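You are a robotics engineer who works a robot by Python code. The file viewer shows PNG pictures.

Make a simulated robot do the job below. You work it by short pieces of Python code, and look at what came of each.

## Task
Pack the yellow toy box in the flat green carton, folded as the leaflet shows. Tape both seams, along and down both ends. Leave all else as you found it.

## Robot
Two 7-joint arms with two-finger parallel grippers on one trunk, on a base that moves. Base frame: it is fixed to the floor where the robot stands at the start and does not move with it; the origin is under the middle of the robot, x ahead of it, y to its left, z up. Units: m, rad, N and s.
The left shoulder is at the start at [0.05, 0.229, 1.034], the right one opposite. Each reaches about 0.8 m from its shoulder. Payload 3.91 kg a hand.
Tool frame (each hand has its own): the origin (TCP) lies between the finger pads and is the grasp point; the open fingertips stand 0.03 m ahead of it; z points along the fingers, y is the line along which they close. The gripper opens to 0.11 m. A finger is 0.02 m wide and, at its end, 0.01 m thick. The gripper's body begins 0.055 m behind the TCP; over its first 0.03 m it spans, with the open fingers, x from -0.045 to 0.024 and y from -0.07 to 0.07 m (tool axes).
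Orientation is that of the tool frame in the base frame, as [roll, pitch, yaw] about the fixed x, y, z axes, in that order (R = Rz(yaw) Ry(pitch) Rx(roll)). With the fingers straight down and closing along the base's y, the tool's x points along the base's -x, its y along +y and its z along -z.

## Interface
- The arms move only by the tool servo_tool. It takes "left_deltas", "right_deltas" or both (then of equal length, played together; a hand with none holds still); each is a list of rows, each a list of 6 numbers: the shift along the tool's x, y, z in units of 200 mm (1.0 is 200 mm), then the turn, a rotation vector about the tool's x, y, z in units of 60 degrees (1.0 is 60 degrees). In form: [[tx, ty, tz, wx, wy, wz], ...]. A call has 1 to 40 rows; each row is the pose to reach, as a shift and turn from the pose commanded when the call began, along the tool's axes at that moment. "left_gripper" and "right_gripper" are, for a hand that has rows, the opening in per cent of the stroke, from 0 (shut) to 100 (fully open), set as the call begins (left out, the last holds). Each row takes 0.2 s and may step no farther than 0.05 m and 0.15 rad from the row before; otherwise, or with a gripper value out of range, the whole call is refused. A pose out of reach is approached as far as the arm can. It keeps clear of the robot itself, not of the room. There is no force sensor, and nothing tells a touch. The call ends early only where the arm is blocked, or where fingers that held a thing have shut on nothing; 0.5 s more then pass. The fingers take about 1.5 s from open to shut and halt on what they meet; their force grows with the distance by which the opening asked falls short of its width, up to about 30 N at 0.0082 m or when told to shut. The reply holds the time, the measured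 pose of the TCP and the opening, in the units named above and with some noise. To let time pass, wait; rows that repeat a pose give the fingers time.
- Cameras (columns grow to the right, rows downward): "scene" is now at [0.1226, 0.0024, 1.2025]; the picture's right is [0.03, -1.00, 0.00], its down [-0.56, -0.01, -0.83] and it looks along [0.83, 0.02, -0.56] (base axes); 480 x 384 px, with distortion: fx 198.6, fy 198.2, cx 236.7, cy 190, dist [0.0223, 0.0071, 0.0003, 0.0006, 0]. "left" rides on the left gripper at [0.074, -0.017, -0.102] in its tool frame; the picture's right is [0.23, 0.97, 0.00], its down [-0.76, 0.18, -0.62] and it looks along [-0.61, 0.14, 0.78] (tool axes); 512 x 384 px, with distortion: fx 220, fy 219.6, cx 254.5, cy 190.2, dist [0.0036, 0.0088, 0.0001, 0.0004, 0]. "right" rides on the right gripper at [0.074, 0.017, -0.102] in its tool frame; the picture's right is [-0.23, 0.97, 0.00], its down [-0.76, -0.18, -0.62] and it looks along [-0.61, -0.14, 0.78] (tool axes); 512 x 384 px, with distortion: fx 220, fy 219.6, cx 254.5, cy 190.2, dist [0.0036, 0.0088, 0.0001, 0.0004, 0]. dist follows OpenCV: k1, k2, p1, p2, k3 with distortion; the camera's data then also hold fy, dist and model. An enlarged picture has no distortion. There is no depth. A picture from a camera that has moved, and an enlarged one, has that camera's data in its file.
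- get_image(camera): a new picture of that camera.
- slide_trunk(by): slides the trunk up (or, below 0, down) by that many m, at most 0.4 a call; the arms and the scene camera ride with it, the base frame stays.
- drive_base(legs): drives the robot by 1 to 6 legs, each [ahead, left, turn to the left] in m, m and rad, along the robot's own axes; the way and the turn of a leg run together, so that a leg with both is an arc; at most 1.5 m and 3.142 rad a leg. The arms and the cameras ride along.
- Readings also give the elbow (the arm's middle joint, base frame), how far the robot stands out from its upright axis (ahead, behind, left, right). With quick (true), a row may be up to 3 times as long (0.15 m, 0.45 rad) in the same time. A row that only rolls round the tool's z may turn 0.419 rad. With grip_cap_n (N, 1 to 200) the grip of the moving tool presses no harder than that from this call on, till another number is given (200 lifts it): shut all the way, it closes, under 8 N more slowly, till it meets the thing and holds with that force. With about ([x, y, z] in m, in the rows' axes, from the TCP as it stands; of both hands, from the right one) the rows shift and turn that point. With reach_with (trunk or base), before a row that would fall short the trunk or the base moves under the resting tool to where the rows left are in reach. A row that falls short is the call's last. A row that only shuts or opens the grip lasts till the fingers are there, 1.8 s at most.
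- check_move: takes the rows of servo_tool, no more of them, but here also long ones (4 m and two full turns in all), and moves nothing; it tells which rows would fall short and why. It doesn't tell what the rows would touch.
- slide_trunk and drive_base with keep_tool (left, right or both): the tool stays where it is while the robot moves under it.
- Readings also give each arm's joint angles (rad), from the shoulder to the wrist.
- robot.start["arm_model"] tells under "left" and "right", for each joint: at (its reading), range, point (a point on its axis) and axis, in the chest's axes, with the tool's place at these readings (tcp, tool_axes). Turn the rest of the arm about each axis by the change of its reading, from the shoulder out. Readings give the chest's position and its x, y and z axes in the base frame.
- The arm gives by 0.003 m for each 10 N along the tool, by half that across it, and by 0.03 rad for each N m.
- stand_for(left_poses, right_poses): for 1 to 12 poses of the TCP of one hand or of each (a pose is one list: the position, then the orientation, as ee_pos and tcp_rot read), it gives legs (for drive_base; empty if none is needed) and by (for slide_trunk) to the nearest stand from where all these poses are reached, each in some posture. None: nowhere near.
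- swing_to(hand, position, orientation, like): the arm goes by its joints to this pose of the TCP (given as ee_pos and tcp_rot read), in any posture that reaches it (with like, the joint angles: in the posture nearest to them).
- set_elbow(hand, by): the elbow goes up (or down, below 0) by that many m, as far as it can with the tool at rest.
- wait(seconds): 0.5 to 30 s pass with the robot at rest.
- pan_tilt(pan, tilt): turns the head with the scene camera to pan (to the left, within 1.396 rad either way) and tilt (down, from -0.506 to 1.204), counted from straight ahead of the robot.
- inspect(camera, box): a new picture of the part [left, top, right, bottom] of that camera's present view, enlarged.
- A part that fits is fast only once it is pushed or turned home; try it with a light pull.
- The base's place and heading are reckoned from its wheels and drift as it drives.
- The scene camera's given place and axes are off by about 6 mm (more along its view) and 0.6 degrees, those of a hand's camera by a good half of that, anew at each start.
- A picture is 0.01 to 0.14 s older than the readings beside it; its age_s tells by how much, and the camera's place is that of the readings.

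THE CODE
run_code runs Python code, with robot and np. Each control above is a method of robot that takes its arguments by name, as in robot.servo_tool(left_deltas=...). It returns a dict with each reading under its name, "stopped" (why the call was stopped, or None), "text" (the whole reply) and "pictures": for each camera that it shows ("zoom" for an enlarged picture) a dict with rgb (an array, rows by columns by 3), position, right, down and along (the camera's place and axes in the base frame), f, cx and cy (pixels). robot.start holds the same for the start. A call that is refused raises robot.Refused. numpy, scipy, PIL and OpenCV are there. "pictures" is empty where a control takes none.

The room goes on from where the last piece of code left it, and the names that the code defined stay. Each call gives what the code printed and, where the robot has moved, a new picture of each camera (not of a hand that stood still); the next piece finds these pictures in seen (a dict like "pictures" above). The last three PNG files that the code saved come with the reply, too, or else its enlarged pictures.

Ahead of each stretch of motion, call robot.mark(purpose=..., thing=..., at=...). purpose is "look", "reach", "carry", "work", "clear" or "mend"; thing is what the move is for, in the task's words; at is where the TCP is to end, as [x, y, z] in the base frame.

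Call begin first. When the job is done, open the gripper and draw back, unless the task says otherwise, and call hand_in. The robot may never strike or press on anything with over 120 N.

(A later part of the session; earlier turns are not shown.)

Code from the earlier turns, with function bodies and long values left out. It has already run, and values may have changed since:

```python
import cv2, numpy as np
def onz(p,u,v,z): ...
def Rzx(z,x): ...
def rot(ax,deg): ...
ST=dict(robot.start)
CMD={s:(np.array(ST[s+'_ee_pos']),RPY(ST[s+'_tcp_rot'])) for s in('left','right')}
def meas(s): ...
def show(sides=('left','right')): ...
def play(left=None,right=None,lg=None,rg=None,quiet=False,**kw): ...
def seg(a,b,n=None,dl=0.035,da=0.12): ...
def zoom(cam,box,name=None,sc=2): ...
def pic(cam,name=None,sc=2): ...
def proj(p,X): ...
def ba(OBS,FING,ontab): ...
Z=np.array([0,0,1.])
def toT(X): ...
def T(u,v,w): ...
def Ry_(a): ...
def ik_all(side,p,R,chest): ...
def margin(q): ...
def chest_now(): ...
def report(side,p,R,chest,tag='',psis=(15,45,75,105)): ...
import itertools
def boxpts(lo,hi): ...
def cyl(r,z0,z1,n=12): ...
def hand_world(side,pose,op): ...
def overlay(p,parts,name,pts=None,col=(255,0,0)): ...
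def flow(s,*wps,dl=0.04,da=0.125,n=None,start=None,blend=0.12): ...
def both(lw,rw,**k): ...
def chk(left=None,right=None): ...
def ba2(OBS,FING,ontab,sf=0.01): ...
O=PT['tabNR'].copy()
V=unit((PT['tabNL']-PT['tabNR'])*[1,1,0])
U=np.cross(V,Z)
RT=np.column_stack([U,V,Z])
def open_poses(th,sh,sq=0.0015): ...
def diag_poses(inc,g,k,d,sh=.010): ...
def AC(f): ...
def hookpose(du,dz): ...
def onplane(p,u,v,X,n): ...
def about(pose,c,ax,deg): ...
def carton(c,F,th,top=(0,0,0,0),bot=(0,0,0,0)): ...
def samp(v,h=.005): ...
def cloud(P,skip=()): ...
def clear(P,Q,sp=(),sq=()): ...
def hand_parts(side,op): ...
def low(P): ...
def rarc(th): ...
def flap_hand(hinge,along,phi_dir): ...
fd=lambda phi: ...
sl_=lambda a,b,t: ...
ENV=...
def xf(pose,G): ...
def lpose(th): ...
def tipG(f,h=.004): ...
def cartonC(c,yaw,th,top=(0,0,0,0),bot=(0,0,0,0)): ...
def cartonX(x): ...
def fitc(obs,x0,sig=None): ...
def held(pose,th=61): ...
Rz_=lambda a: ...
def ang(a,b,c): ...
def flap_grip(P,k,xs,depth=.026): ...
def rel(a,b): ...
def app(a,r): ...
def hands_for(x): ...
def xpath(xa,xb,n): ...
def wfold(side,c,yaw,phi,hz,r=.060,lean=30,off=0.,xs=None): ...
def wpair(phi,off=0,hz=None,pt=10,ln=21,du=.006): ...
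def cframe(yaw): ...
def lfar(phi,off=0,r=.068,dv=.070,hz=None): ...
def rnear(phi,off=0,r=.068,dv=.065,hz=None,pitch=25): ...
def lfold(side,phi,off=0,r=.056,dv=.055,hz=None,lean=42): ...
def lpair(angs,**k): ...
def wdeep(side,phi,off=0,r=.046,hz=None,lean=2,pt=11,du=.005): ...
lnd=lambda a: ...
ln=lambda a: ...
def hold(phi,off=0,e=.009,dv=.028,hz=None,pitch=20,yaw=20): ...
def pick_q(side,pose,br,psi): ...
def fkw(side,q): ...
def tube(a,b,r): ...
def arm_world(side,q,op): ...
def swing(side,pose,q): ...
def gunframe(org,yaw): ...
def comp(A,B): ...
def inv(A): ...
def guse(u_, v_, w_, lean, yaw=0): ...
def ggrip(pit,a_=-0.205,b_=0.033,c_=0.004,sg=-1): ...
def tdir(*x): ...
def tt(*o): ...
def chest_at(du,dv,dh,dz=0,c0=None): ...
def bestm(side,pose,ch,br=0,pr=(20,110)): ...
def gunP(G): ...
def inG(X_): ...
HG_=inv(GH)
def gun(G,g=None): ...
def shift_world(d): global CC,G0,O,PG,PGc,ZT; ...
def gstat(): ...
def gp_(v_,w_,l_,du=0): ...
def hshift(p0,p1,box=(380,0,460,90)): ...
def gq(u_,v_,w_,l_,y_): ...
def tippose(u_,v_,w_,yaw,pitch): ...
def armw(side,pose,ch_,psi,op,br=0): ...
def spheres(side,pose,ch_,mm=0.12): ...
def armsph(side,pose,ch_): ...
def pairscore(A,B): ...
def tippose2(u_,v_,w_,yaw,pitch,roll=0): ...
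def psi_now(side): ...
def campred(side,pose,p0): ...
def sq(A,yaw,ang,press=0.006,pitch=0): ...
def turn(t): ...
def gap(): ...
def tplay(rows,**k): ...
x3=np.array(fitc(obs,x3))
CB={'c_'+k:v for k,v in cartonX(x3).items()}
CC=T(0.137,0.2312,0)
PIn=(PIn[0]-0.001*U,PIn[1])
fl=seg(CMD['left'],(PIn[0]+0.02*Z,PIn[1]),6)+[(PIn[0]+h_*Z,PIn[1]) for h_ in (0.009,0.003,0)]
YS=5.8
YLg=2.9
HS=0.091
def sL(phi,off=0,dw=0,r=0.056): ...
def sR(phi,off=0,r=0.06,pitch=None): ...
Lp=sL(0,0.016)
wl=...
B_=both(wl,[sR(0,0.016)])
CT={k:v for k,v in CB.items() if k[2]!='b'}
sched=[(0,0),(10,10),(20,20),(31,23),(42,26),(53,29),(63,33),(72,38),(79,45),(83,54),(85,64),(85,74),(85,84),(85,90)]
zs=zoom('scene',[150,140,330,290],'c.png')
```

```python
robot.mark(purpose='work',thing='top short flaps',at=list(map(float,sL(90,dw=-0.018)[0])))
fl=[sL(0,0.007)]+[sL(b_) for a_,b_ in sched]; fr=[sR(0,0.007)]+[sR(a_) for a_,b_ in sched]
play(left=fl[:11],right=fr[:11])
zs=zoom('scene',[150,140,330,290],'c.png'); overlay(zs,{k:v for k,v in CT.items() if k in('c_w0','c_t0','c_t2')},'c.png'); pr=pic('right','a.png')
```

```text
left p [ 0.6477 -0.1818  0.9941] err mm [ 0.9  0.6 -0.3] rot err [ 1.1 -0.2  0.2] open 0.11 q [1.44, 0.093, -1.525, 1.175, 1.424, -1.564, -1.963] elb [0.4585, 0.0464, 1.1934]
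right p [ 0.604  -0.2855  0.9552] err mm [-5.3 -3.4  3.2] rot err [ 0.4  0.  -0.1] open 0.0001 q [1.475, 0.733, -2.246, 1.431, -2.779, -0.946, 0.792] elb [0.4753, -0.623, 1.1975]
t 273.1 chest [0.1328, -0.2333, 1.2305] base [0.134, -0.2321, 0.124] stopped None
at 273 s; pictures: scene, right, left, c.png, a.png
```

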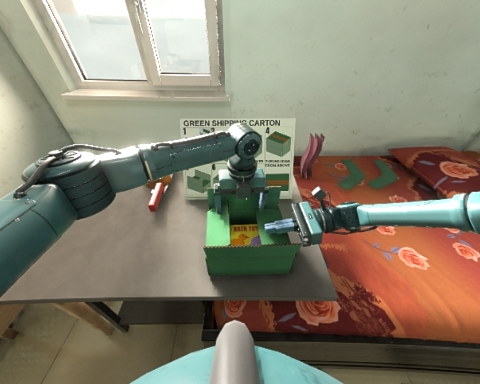

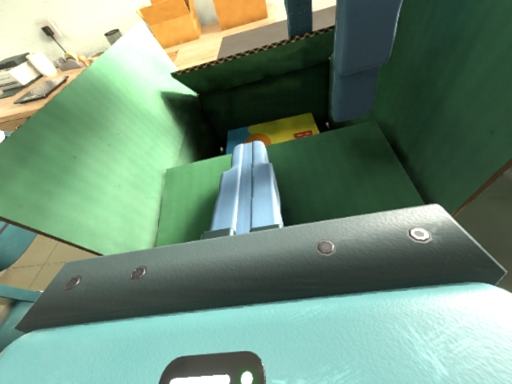

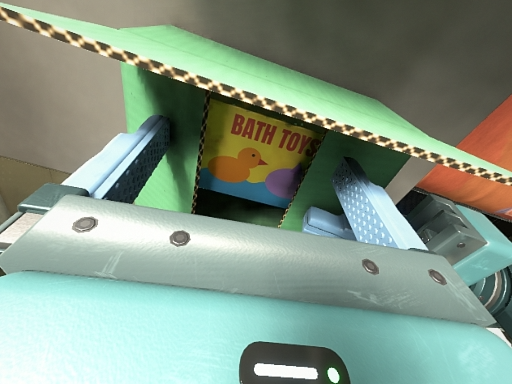

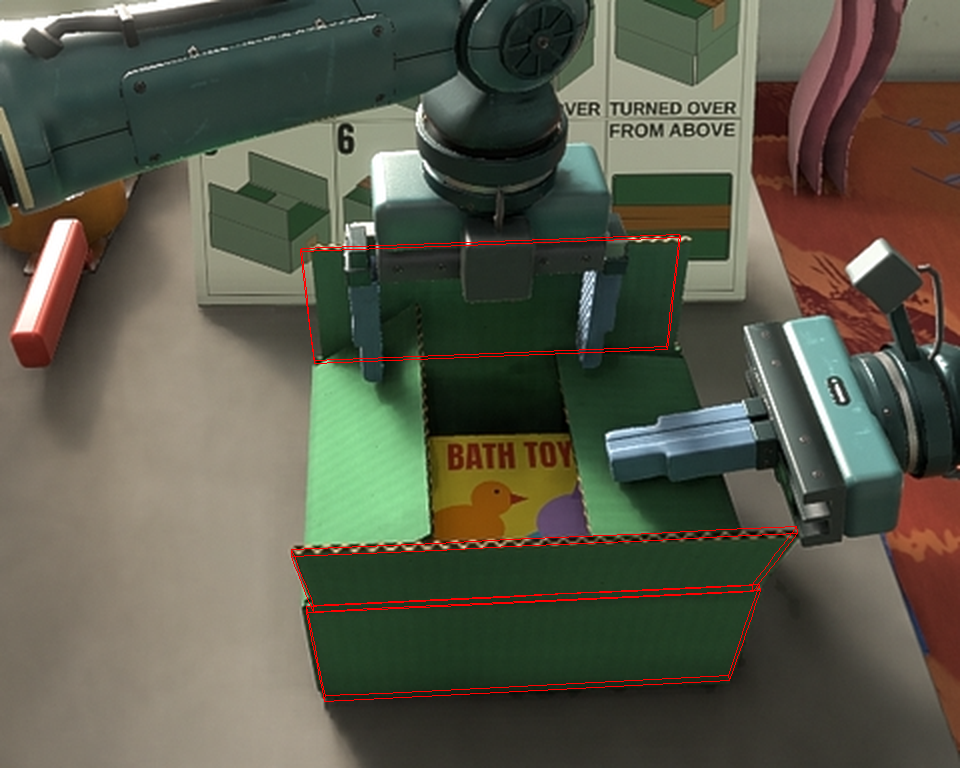

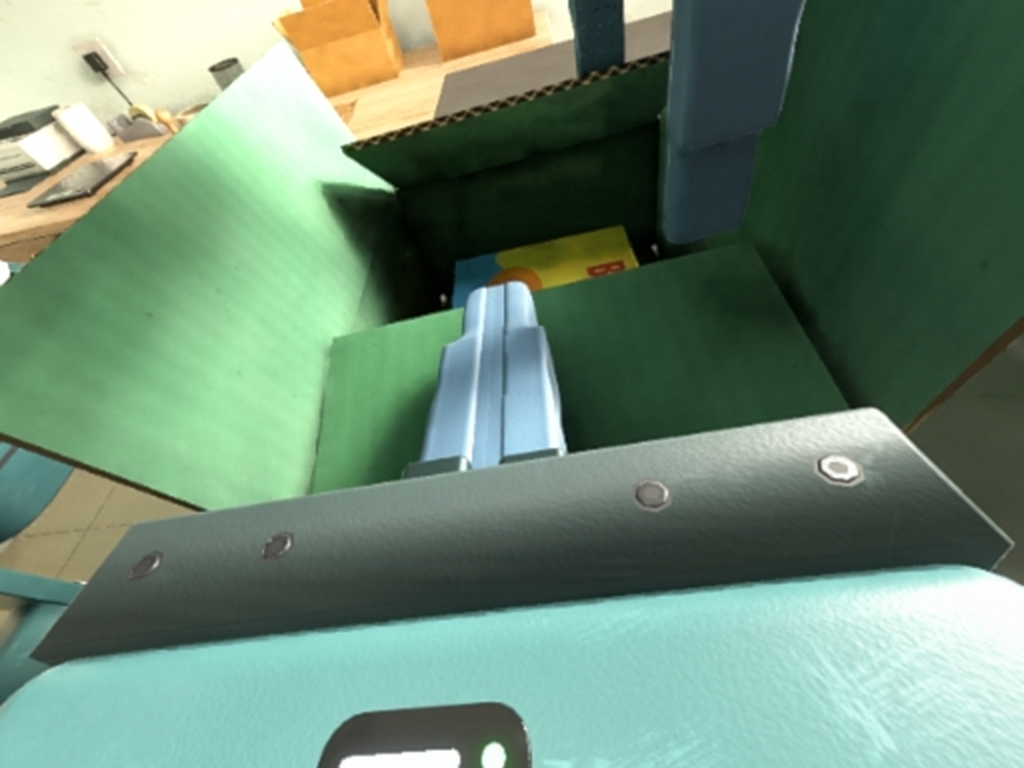

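```python
ex_=[sL(90,dw=d_) for d_ in(-0.007,-0.013,-0.018)]
play(left=fl[11:]+ex_,right=fr[11:]+[fr[-1]]*2+[(fr[-1][0]+0.004*Z-0.004*V,fr[-1][1])])
zs=zoom('scene',[150,140,330,290],'c.png'); overlay(zs,{k:v for k,v in CT.items() if k in('c_w0','c_t0','c_t2')},'c.png'); pr=pic('right','a.png')
def cf(f_,n_,w_): return toT(CC+f_*(rot(Z,YLg)@U)+n_*(rot(Z,YLg)@V)+w_*Z)
res=[]
for du,dv,dz,dh in itertools.product((-0.16,-0.12,-0.08,-0.04),(-0.18,-0.22,-0.26,-0.3,-0.34),(-0.12,-0.06,0),(-16,-8,0)):
    c_=chest_at(du,dv,dh,dz); A=armsph('left',comp(guse(*cf(0,-0.126,0.04),-45,YLg),HG_),c_)
    if A is None or A[2].max()<0.01: continue
    B=armsph('left',comp(guse(*cf(0,0.126,0.03),55,YLg),HG_),c_); mb=-1 if B is None else round(float(B[2].max()),3)
    for yw,n_ in((22,0.015),(32,0.05),(42,0.07)):
        s_=pairscore(A,armsph('right',tippose2(*cf(0.01,n_,0.096),yw+YLg,20),c_)); res.append((s_,mb,du,dv,dz,dh,yw,n_))
res.sort(reverse=True)
for yw in (22,32,42):
    print([x_ for x_ in res if x_[6]==yw][:3]); print('   both:',[x_ for x_ in res if x_[6]==yw and x_[1]>0.03][:2])
```

```text
left p [ 0.6494 -0.1948  0.9464] err mm [ 0.1 -1.1  2.6] rot err [ 0.4 -0.4  0.2] open 0.11 q [1.36, 0.045, -1.553, 1.096, 1.37, -1.484, -1.986] elb [0.4546, 0.0351, 1.1673]
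right p [ 0.6043 -0.2875  0.9564] err mm [-5.4 -1.7  2.4] rot err [-0.1 -0.1 -0.1] open 0.0001 q [1.484, 0.742, -2.253, 1.438, -2.786, -0.944, 0.796] elb [0.4725, -0.6232, 1.1989]
t 275.1 chest [0.1315, -0.2329, 1.2325] base [0.134, -0.232, 0.124] stopped None
[((0.034, 132, 87), 0.136, -0.04, -0.18, 0, -16, 22, 0.015), ((0.034, 132, 78), 0.124, -0.04, -0.18, -0.06, -16, 22, 0.015), ((0.033, 132, 69), 0.136, -0.04, -0.22, -0.06, -8, 22, 0.015)]
   both: [((0.034, 132, 87), 0.136, -0.04, -0.18, 0, -16, 22, 0.015), ((0.034, 132, 78), 0.124, -0.04, -0.18, -0.06, -16, 22, 0.015)]
[((0.027, 132, 78), 0.124, -0.04, -0.18, -0.06, -16, 32, 0.05), ((0.027, 123, 69), 0.136, -0.04, -0.22, -0.06, -8, 32, 0.05), ((0.027, 123, 69), 0.115, -0.04, -0.22, -0.12, -8, 32, 0.05)]
   both: [((0.027, 132, 78), 0.124, -0.04, -0.18, -0.06, -16, 32, 0.05), ((0.027, 123, 69), 0.136, -0.04, -0.22, -0.06, -8, 32, 0.05)]
[((0.025, 132, 78), 0.124, -0.04, -0.18, -0.06, -16, 42, 0.07), ((0.025, 114, 60), 0.121, -0.08, -0.26, -0.12, 0, 42, 0.07), ((0.024, 132, 69), 0.092, -0.04, -0.18, -0.12, -16, 42, 0.07)]
   both: [((0.025, 132, 78), 0.124, -0.04, -0.18, -0.06, -16, 42, 0.07), ((0.025, 114, 60), 0.121, -0.08, -0.26, -0.12, 0, 42, 0.07)]
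at 275 s; pictures: scene, right, left, c.png, a.png
```

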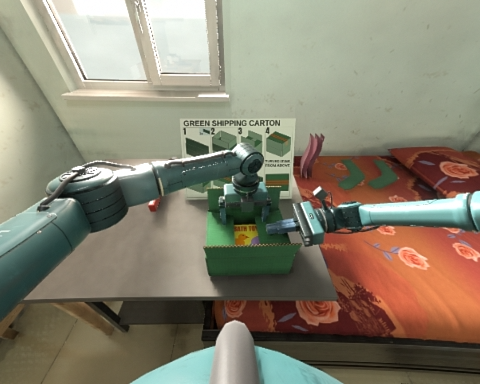

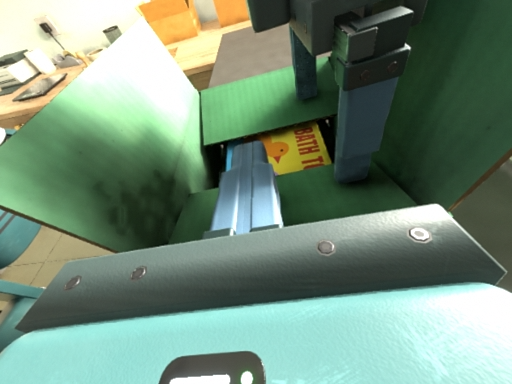

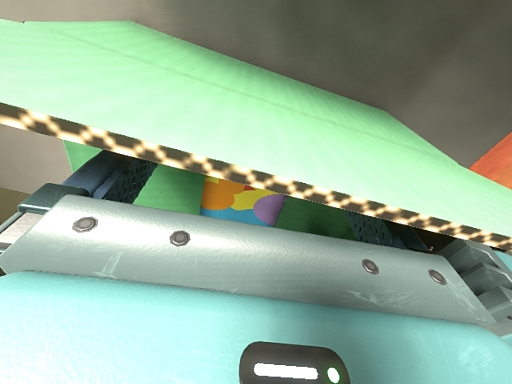

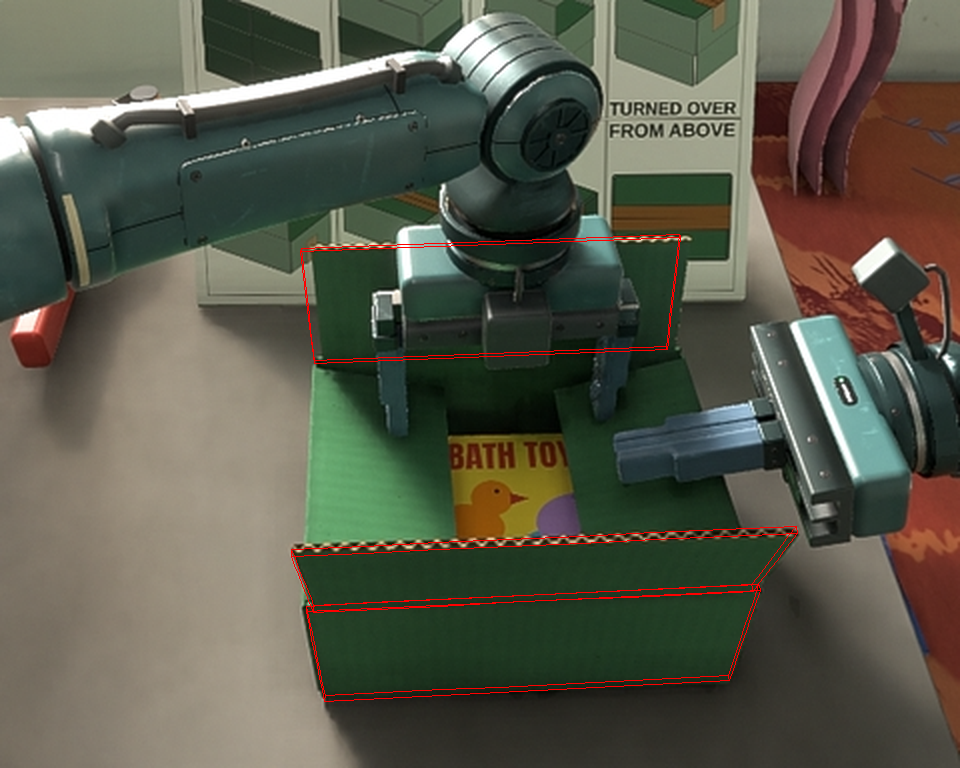

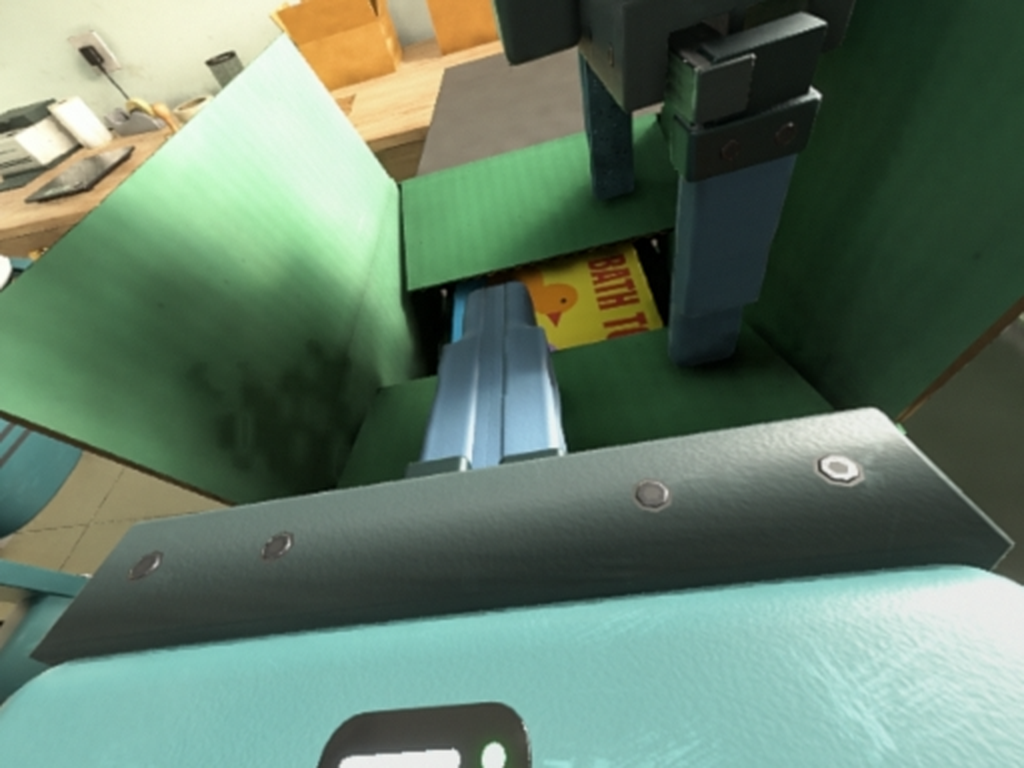

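```python
HLg=0.0945; RO=np.array([0.003,0.001,-0.0025])
def nR(phi,off=0,r=None,yaw=None,pitch=None,n_=0.008,dw=0):
    t_=np.clip((phi+14)/104,0,1); r=0.06+0.008*t_ if r is None else r; yaw=50-26*t_ if yaw is None else yaw; pitch=8+13*t_ if pitch is None else pitch
    f_=np.radians(phi); F_=-0.080+r*np.sin(f_)-(0.0015+off)*np.cos(f_)-0.011*np.sin(np.radians(yaw)); w_=HLg+r*np.cos(f_)+(0.0015+off)*np.sin(f_)+dw
    P=tippose2(*cf(F_,n_,w_),yaw+YLg,pitch); return (P[0]+RO,P[1])
r_=CMD['right']; Rp_=nR(-14,0.016)
wr=[(r_[0]-0.06*V+0.012*Z,r_[1]),tippose2(0.085,0.085,0.135,80,10),tippose2(0.012,0.105,0.15,66,9),Rp_]
fr=flow('right',*wr,dl=0.03); print(len(fr))
x3[7:11]=[-14,108,-8,108]; x3[6]=91.5; CB={'c_'+k:v for k,v in cartonX(x3).items()}; CT={k:v for k,v in CB.items() if k[2]!='b'}
print([clear(hand_world('right',p_,0),{**CT,'t':ENV['table']}) for p_ in fr])
phs=list(np.linspace(-14,90,12)); ch=chest_now()
print([bestm('right',p_,ch,pr=(30,140)) for p_ in fr[::2]+[Rp_]+[nR(a_) for a_ in phs[::3]]])
ok_=chk(right=fr+[nR(a_) for a_ in phs])
LA=arm_world('left',np.array(ST['left_joint angles']),.11); print([clear(hand_world('right',nR(a_),0),LA) for a_ in phs[::2]])
```

```text
13
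['15 f+/c_t1', '15 f+tip/c_t1', '21 f-tip/c_t1', '35 f-tip/c_t1', '35 f-tip/c_t0', '20 f-tip/c_t0', '17 f+tip/c_t0', '17 f+tip/c_t0', '15 f+tip/c_t0', '12 f+tip/c_t0', '9 f+tip/c_t0', '7 f+tip/c_t0', '6 f+tip/c_t0']
[(0.72, 48), (0.68, 45), (0.76, 36), (0.43, 33), (0.24, 33), (0.17, 33), (0.16, 33), (0.16, 33), (0.18, 33), (0.19, 54), (0.24, 48), (0.33, 45)]
every row is in reach
['>60', '>60', '54 f+tip/bump', '42 f+tip/bump', '43 f+tip/rail', '49 f+tip/rail']
at 275 s; pictures: scene
```

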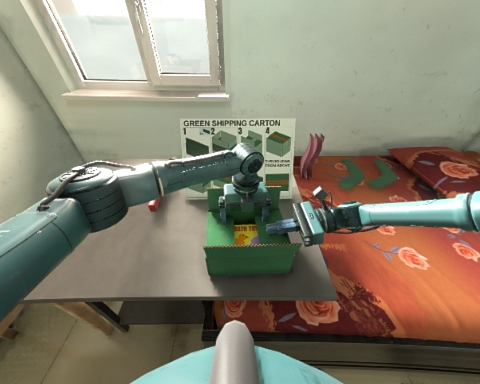

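```python
Rp_=nR(-14,0.02); wr[-1]=Rp_; fr=flow('right',*wr,dl=0.03)
robot.mark(purpose='reach',thing='top long flap (near)',at=list(map(float,Rp_[0])))
play(right=fr); print(psi_now('right'))
ok_=chk(right=[nR(a_) for a_ in phs]); pr=pic('right'); overlay(pr,{k:v for k,v in CT.items() if k in('c_w0','c_t0','c_t2')},'a.png')
```

```text
right p [ 0.4625 -0.2421  0.9998] err mm [-5.7 -1.7  1.4] rot err [-0.1 -0.1 -0.3] open 0.0001 q [1.021, 1.007, -1.957, 2.384, -1.021, -0.67, -1.258] elb [0.3918, -0.6825, 1.1312]
t 278.1 chest [0.1316, -0.2328, 1.2325] base [0.134, -0.2321, 0.124] stopped None
(0, 102)
every row is in reach
at 278 s; pictures: scene, right, a.png
```

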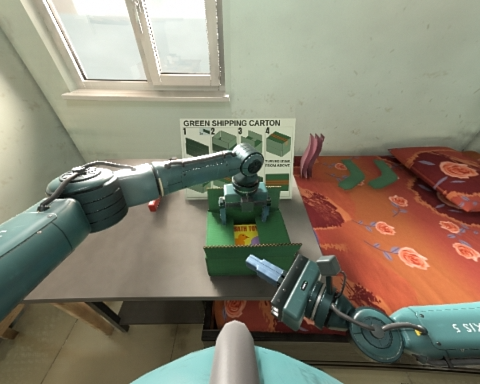

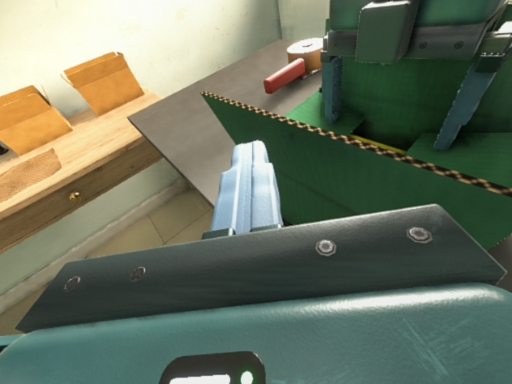

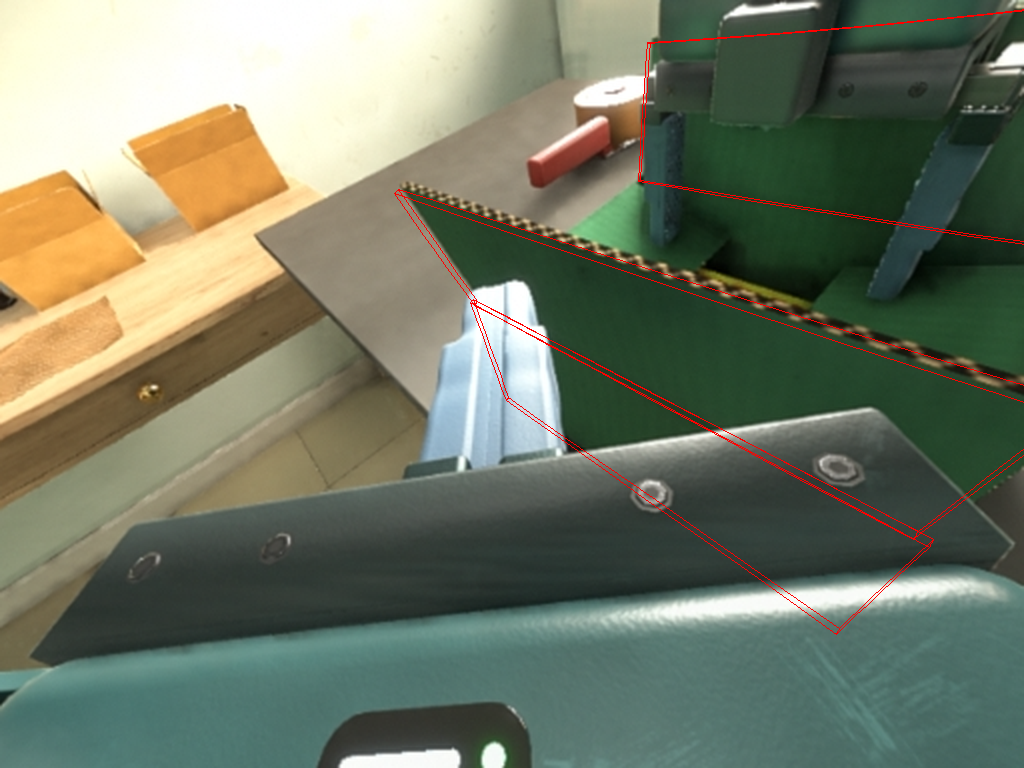

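```python
RO=np.array([0.005,0.0015,-0.002])
robot.mark(purpose='work',thing='top long flap (near)',at=list(map(float,nR(90)[0])))
play(right=[nR(-14,0.008)]+[nR(a_) for a_ in phs[:7]])
zs=zoom('scene',[150,140,330,290],'c.png'); overlay(zs,{k:v for k,v in CT.items() if k in('c_w0','c_t2')},'c.png')
```

```text
right p [ 0.5362 -0.2223  1.0013] err mm [-8.6 -1.5  3.7] rot err [0.1 0.2 0.1] open 0.0001 q [1.183, 0.815, -1.925, 2.299, -0.506, -0.913, -1.435] elb [0.443, -0.6373, 1.1393]
t 280.1 chest [0.1312, -0.233, 1.233] base [0.134, -0.232, 0.124] stopped None
at 280 s; pictures: scene, right, c.png
```

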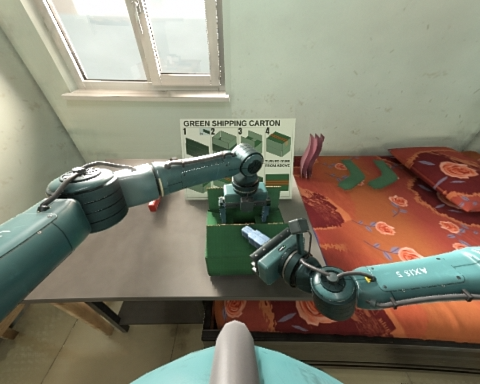

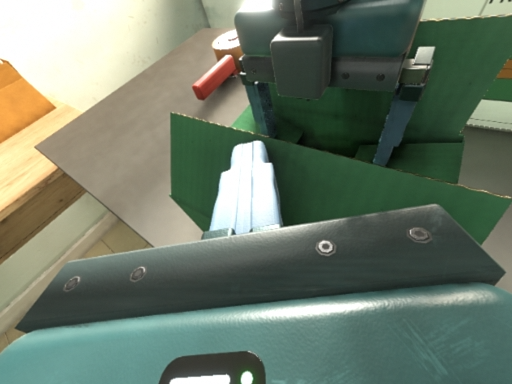

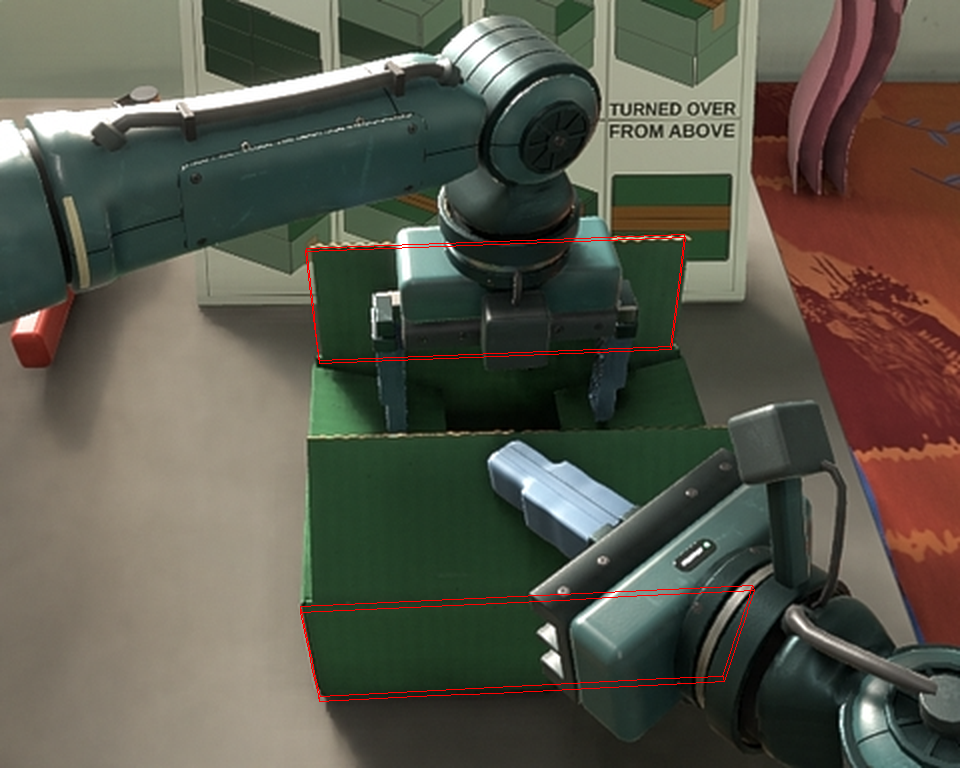

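```python
play(right=[nR(a_) for a_ in phs[7:]]+[nR(90,dw=-0.004)])
zs=zoom('scene',[150,140,330,290],'c.png'); overlay(zs,{k:v for k,v in CT.items() if k in('c_w0','c_t2')},'c.png'); pr=pic('right','a.png')
def fL(phi,off=0,r=0.055,n_=0.045,lean=28,dw=0):
    Ff,Nn=rot(Z,YLg)@U,rot(Z,YLg)@V; f_=np.radians(phi); l_=np.radians(lean)
    R_t=Rzx(-np.cos(l_)*Z-np.sin(l_)*Nn,Ff)
    cs=np.array([[-.01,b,0.03] for b in(-.011,.011)])@R_t.T; lo=cs[np.argmin(cs[:,2])]
    return (T(*cf(0.080-r*np.sin(f_)+(0.0015+off)*np.cos(f_),n_,HLg+r*np.cos(f_)+(0.0015+off)*np.sin(f_)+dw))-lo,R_t)
l_=CMD['left']; Lp=fL(-8,0.015)
wl=[(l_[0]+0.06*Z,l_[1]),(l_[0]+0.125*Z+0.005*V,l_[1]),(Lp[0]+0.06*Z-0.025*U,sl_(l_[1],Lp[1],0.7)),(Lp[0]+0.04*Z+0.006*U,Lp[1]),Lp]
fl=flow('left',*wl,dl=0.03); x3[7]=90; CB={'c_'+k:v for k,v in cartonX(x3).items()}; CT={k:v for k,v in CB.items() if k[2]!='b'}
print(len(fl),[clear(hand_world('left',p_,0.11 if i_<4 else max(0,0.11-0.014*(i_-4))),CT) for i_,p_ in enumerate(fl)])
ph2=list(np.linspace(-8,90,11)); ok_=chk(left=fl+[fL(a_) for a_ in ph2]); print(bestm('left',Lp,chest_now()))
print([clear(hand_world('left',fL(a_),0),hand_world('right',meas('right'),0)) for a_ in ph2[::2]])
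```

```text
right p [ 0.5655 -0.211   0.9548] err mm [-4.4 -0.1  5.4] rot err [ 0.  -0.3  0. ] open 0.0001 q [1.124, 0.637, -1.904, 2.14, -0.368, -1.133, -1.436] elb [0.4607, -0.5911, 1.1118]
t 281.6 chest [0.1316, -0.2329, 1.2324] base [0.1341, -0.232, 0.124] stopped None
11 ['9 f+tip/c_t1', '22 f+tip/c_t2', '26 f+tip/c_t2', '30 f+tip/c_t2', '37 f+tip/c_t2', '28 f-tip/c_t2', '20 f-tip/c_t2', '14 f-tip/c_t2', '12 f-tip/c_t2', '11 f-/c_t2', '9 f-/c_t2']
every row is in reach
(0.61, 72)
['>60', '>60', '>60', '56 f+tip/f+tip', '41 f+tip/f+tip', '38 f+tip/f-tip']
at 282 s; pictures: scene, right, c.png, a.png
```

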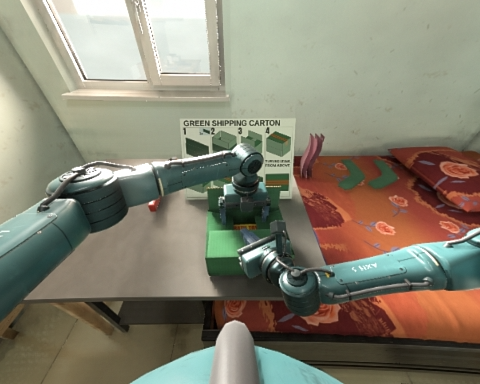

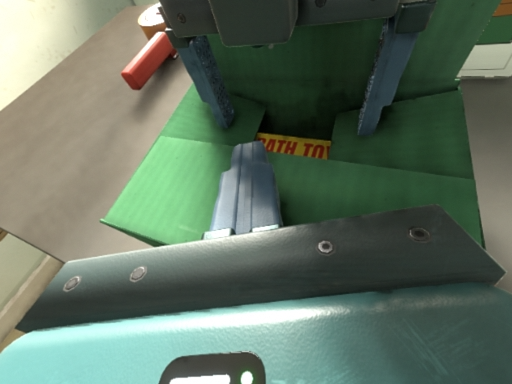

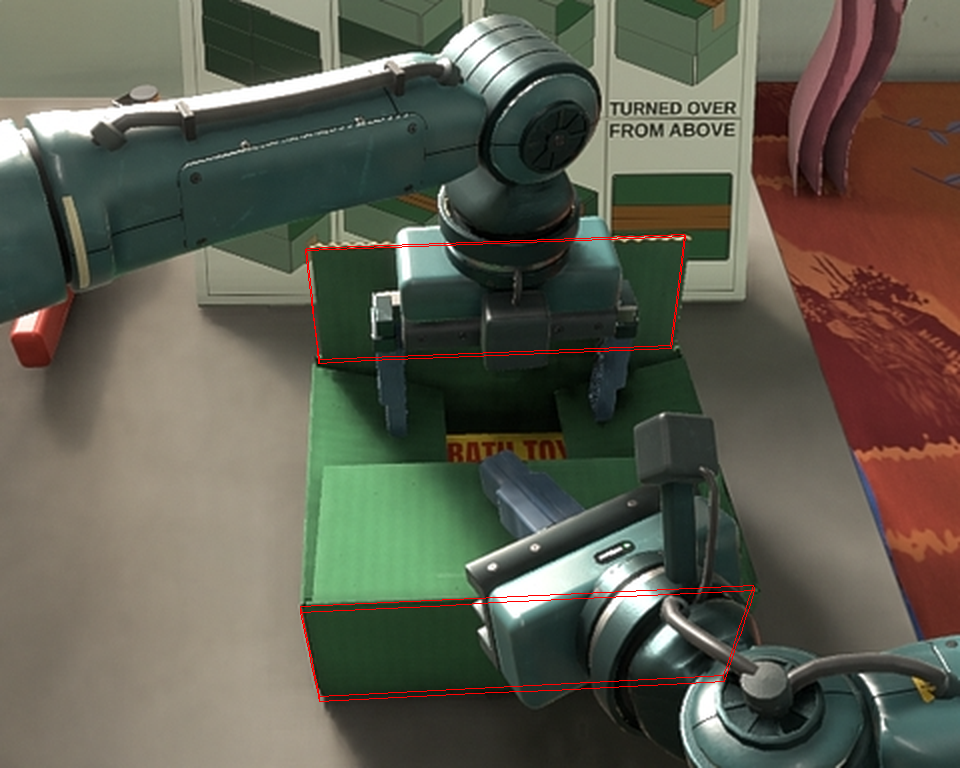

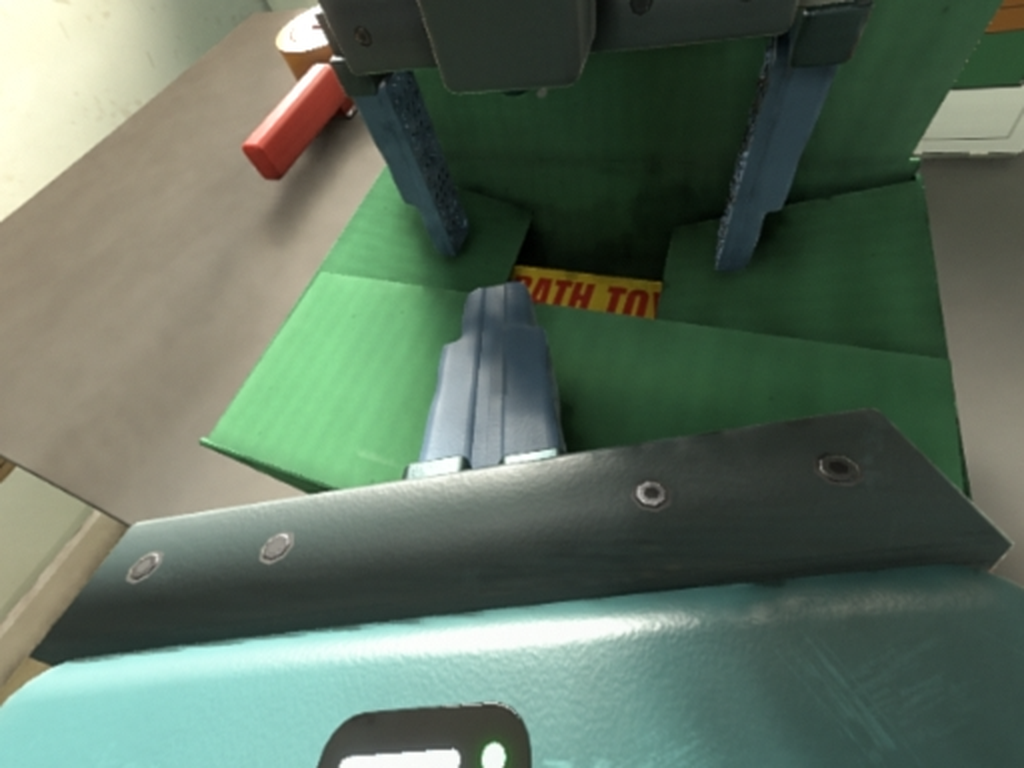

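```python
wl=[(l_[0]+0.06*Z,l_[1]),(l_[0]+0.128*Z+0.005*V,l_[1]),(Lp[0]+0.064*Z-0.02*U,sl_(l_[1],Lp[1],0.7)),(Lp[0]+0.042*Z+0.008*U,Lp[1]),Lp]
fl=flow('left',*wl,dl=0.022)
robot.mark(purpose='reach',thing='top long flap (far)',at=list(map(float,Lp[0])))
play(left=fl[:4],right=seg(CMD['right'],nR(90,dw=-0.007),4),quiet=True)
play(left=fl[4:],lg=0); show()
zs=zoom('scene',[150,140,330,290],'c.png'); overlay(zs,{k:v for k,v in CT.items() if k in('c_w0','c_t2')},'c.png'); pr=pic('right','a.png')
```

```text
left p [ 0.7088 -0.1366  1.0153] err mm [ 1.9 -0.5 -2.3] rot err [ 0.1  0.1 -0. ] open 0.0 q [1.325, 0.291, -1.272, 1.079, 1.607, -1.312, -2.391] elb [0.4381, 0.1084, 1.1639]
t 285.8 chest [0.1315, -0.2342, 1.2332] base [0.134, -0.232, 0.124] stopped None
left p [ 0.7088 -0.1366  1.0153] err mm [ 1.9 -0.5 -2.3] rot err [ 0.1  0.1 -0. ] open 0.0 q [1.325, 0.291, -1.272, 1.079, 1.607, -1.312, -2.391] elb [0.4381, 0.1084, 1.1639]
right p [ 0.566  -0.2109  0.9542] err mm [-3.9  0.   7.8] rot err [ 0.1 -0.6 -0. ] open 0.0001 q [1.119, 0.637, -1.906, 2.135, -0.384, -1.131, -1.431] elb [0.4645, -0.5934, 1.113]
t 285.8 chest [0.1315, -0.2342, 1.2332] base [0.134, -0.232, 0.124] stopped None
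at 286 s; pictures: scene, left, c.png, a.png
```

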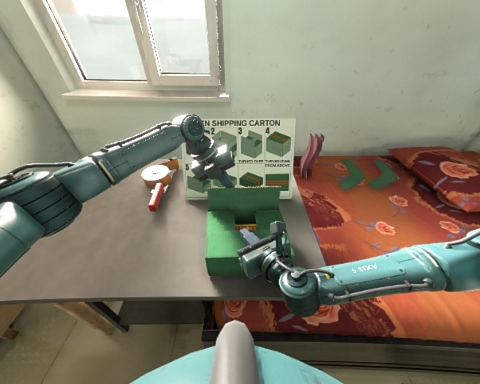

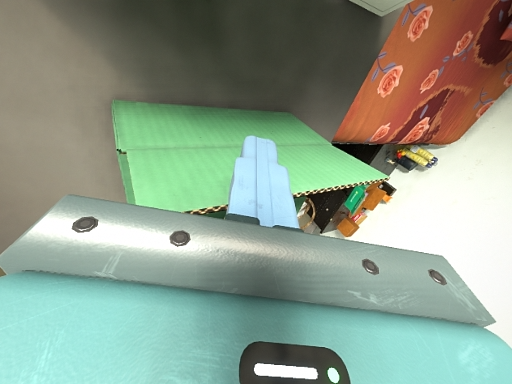

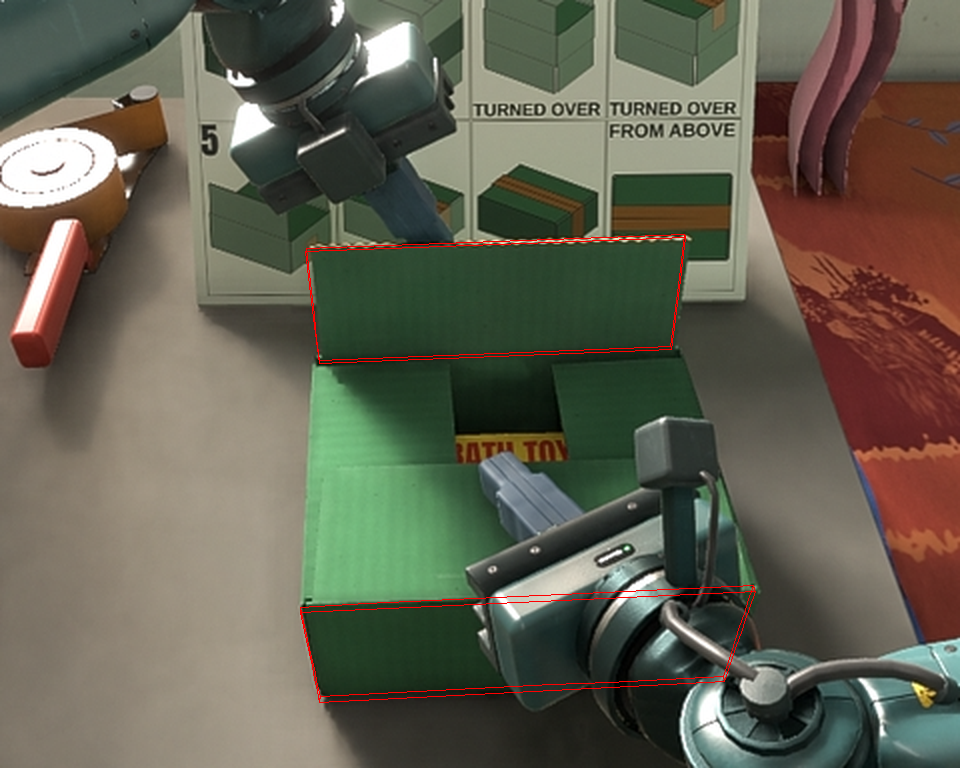

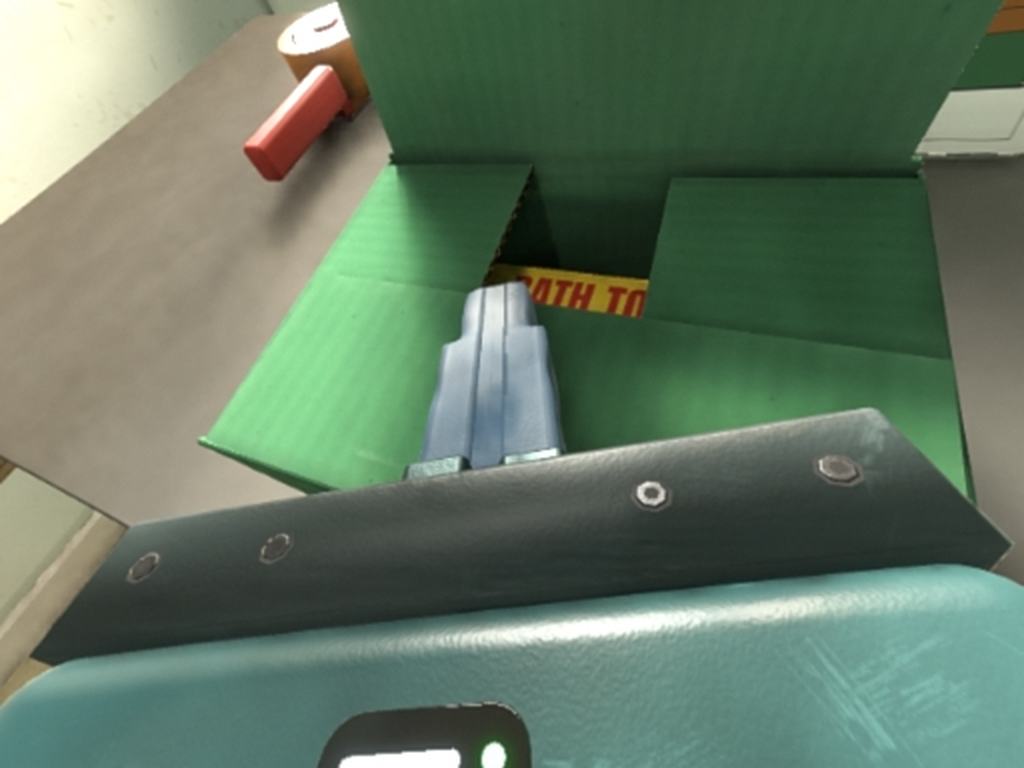

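```python
def tocf(X_): return np.round((rot(Z,YLg)@RT).T@(X_-CC),4)
RH=hand_world('right',meas('right'),0); print(max(tocf(x_)[0] for k_ in('f+tip','f-tip') for x_ in RH[k_]),[tocf(onz(pr,u_,v_,O[2]+.0955)) for u_,v_ in((324,273),(600,311),(948,358))])
robot.mark(purpose='work',thing='top long flap (far)',at=list(map(float,fL(90)[0])))
play(left=[fL(-8,0.006)]+[fL(a_) for a_ in ph2[:6]])
zs=zoom('scene',[150,140,330,290],'c.png'); overlay(zs,{k:v for k,v in CT.items() if k in('c_w0',)},'c.png'); pr=pic('right','a.png')
```

```text
-0.0044 [array([0.0025, 0.1008, 0.0955]), array([ 0.0014, -0.0184,  0.0955]), array([ 0.0006, -0.1093,  0.0955])]
left p [ 0.6507 -0.1448  1.0057] err mm [ 1.9  1.2 -2.2] rot err [ 0.2 -0.3  0.4] open 0.0 q [1.26, 0.429, -1.285, 1.424, 1.536, -1.267, -2.183] elb [0.4145, 0.1447, 1.1494]
t 287.6 chest [0.1316, -0.2339, 1.2332] base [0.134, -0.232, 0.124] stopped None
at 288 s; pictures: scene, left, c.png, a.png
```

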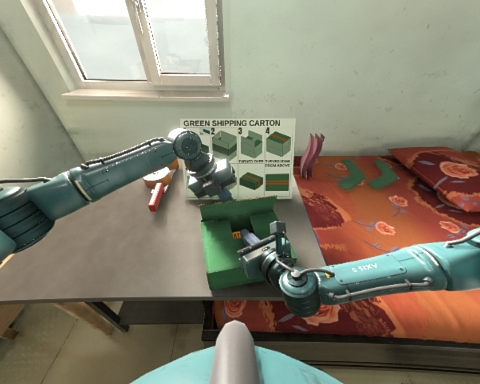

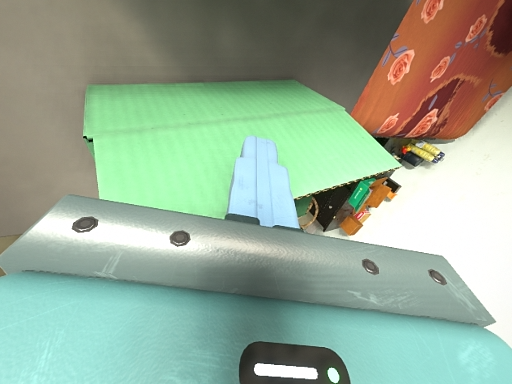

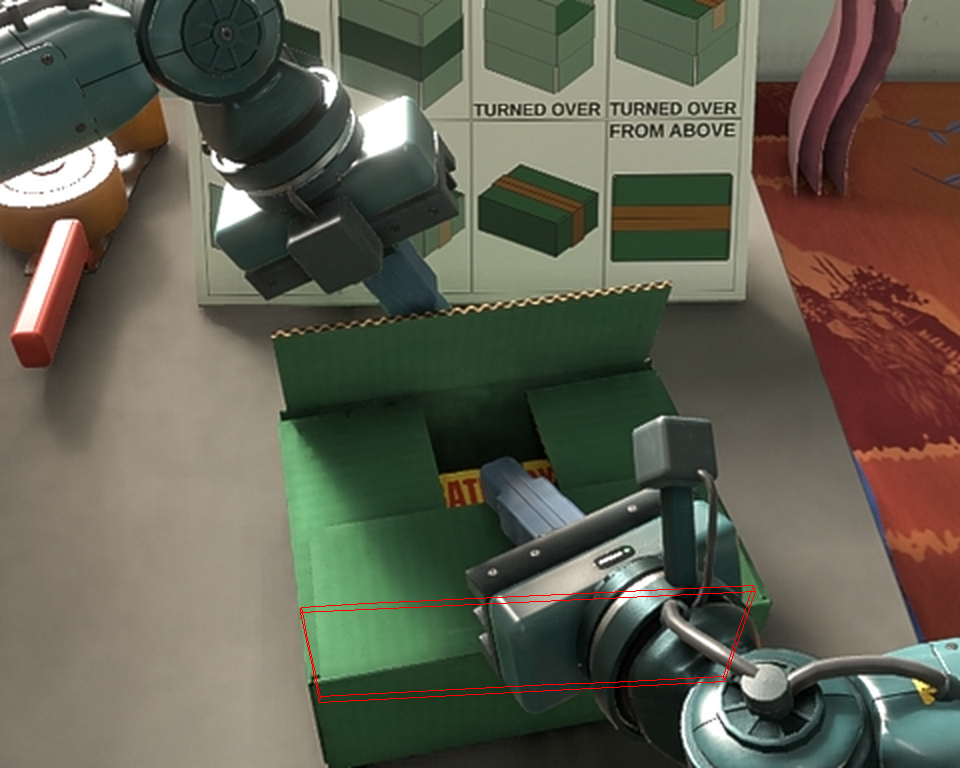

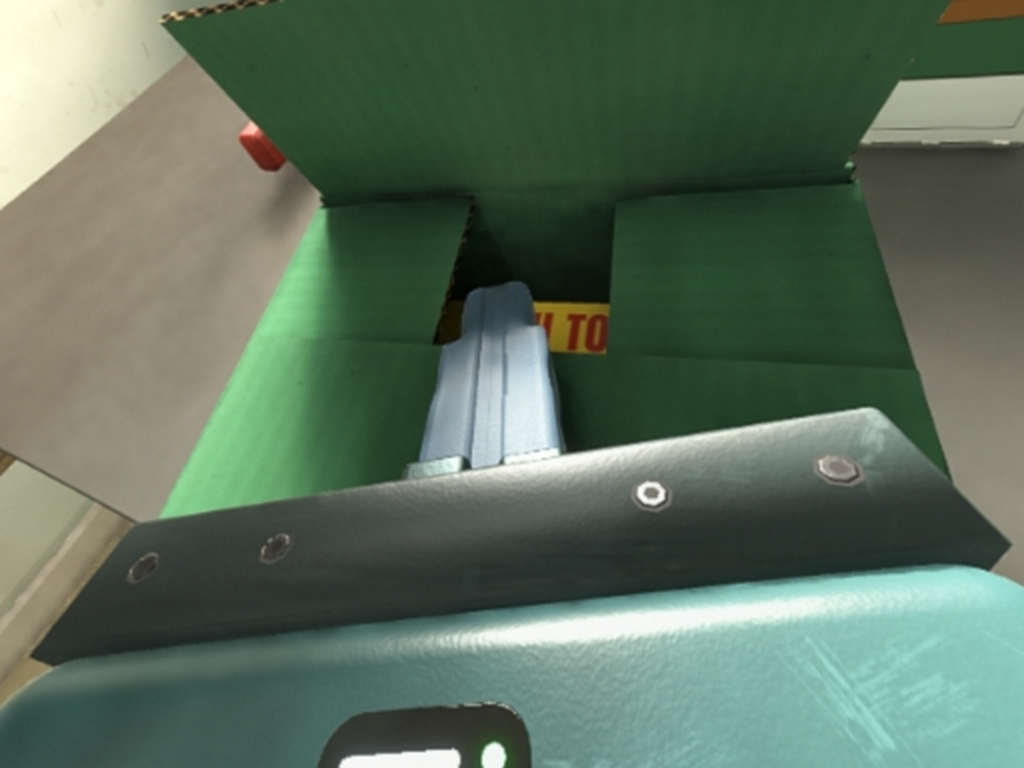

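```python
zs=zoom('scene',[175,175,325,300],'c.png'); pl=pic('left','b.png'); show()
```

```text
left p [ 0.6507 -0.1448  1.0057] err mm [ 1.9  1.2 -2.2] rot err [ 0.2 -0.3  0.4] open 0.0 q [1.26, 0.429, -1.285, 1.424, 1.536, -1.267, -2.183] elb [0.4145, 0.1447, 1.1494]
right p [ 0.5631 -0.2112  0.9525] err mm [-6.8 -0.3  6.1] rot err [-0.4  0.2 -0.1] open 0.0001 q [1.124, 0.637, -1.906, 2.142, -0.356, -1.133, -1.442] elb [0.4626, -0.5926, 1.1127]
t 287.6 chest [0.1316, -0.2339, 1.2332] base [0.134, -0.232, 0.124] stopped None
at 288 s; pictures: c.png, b.png
```

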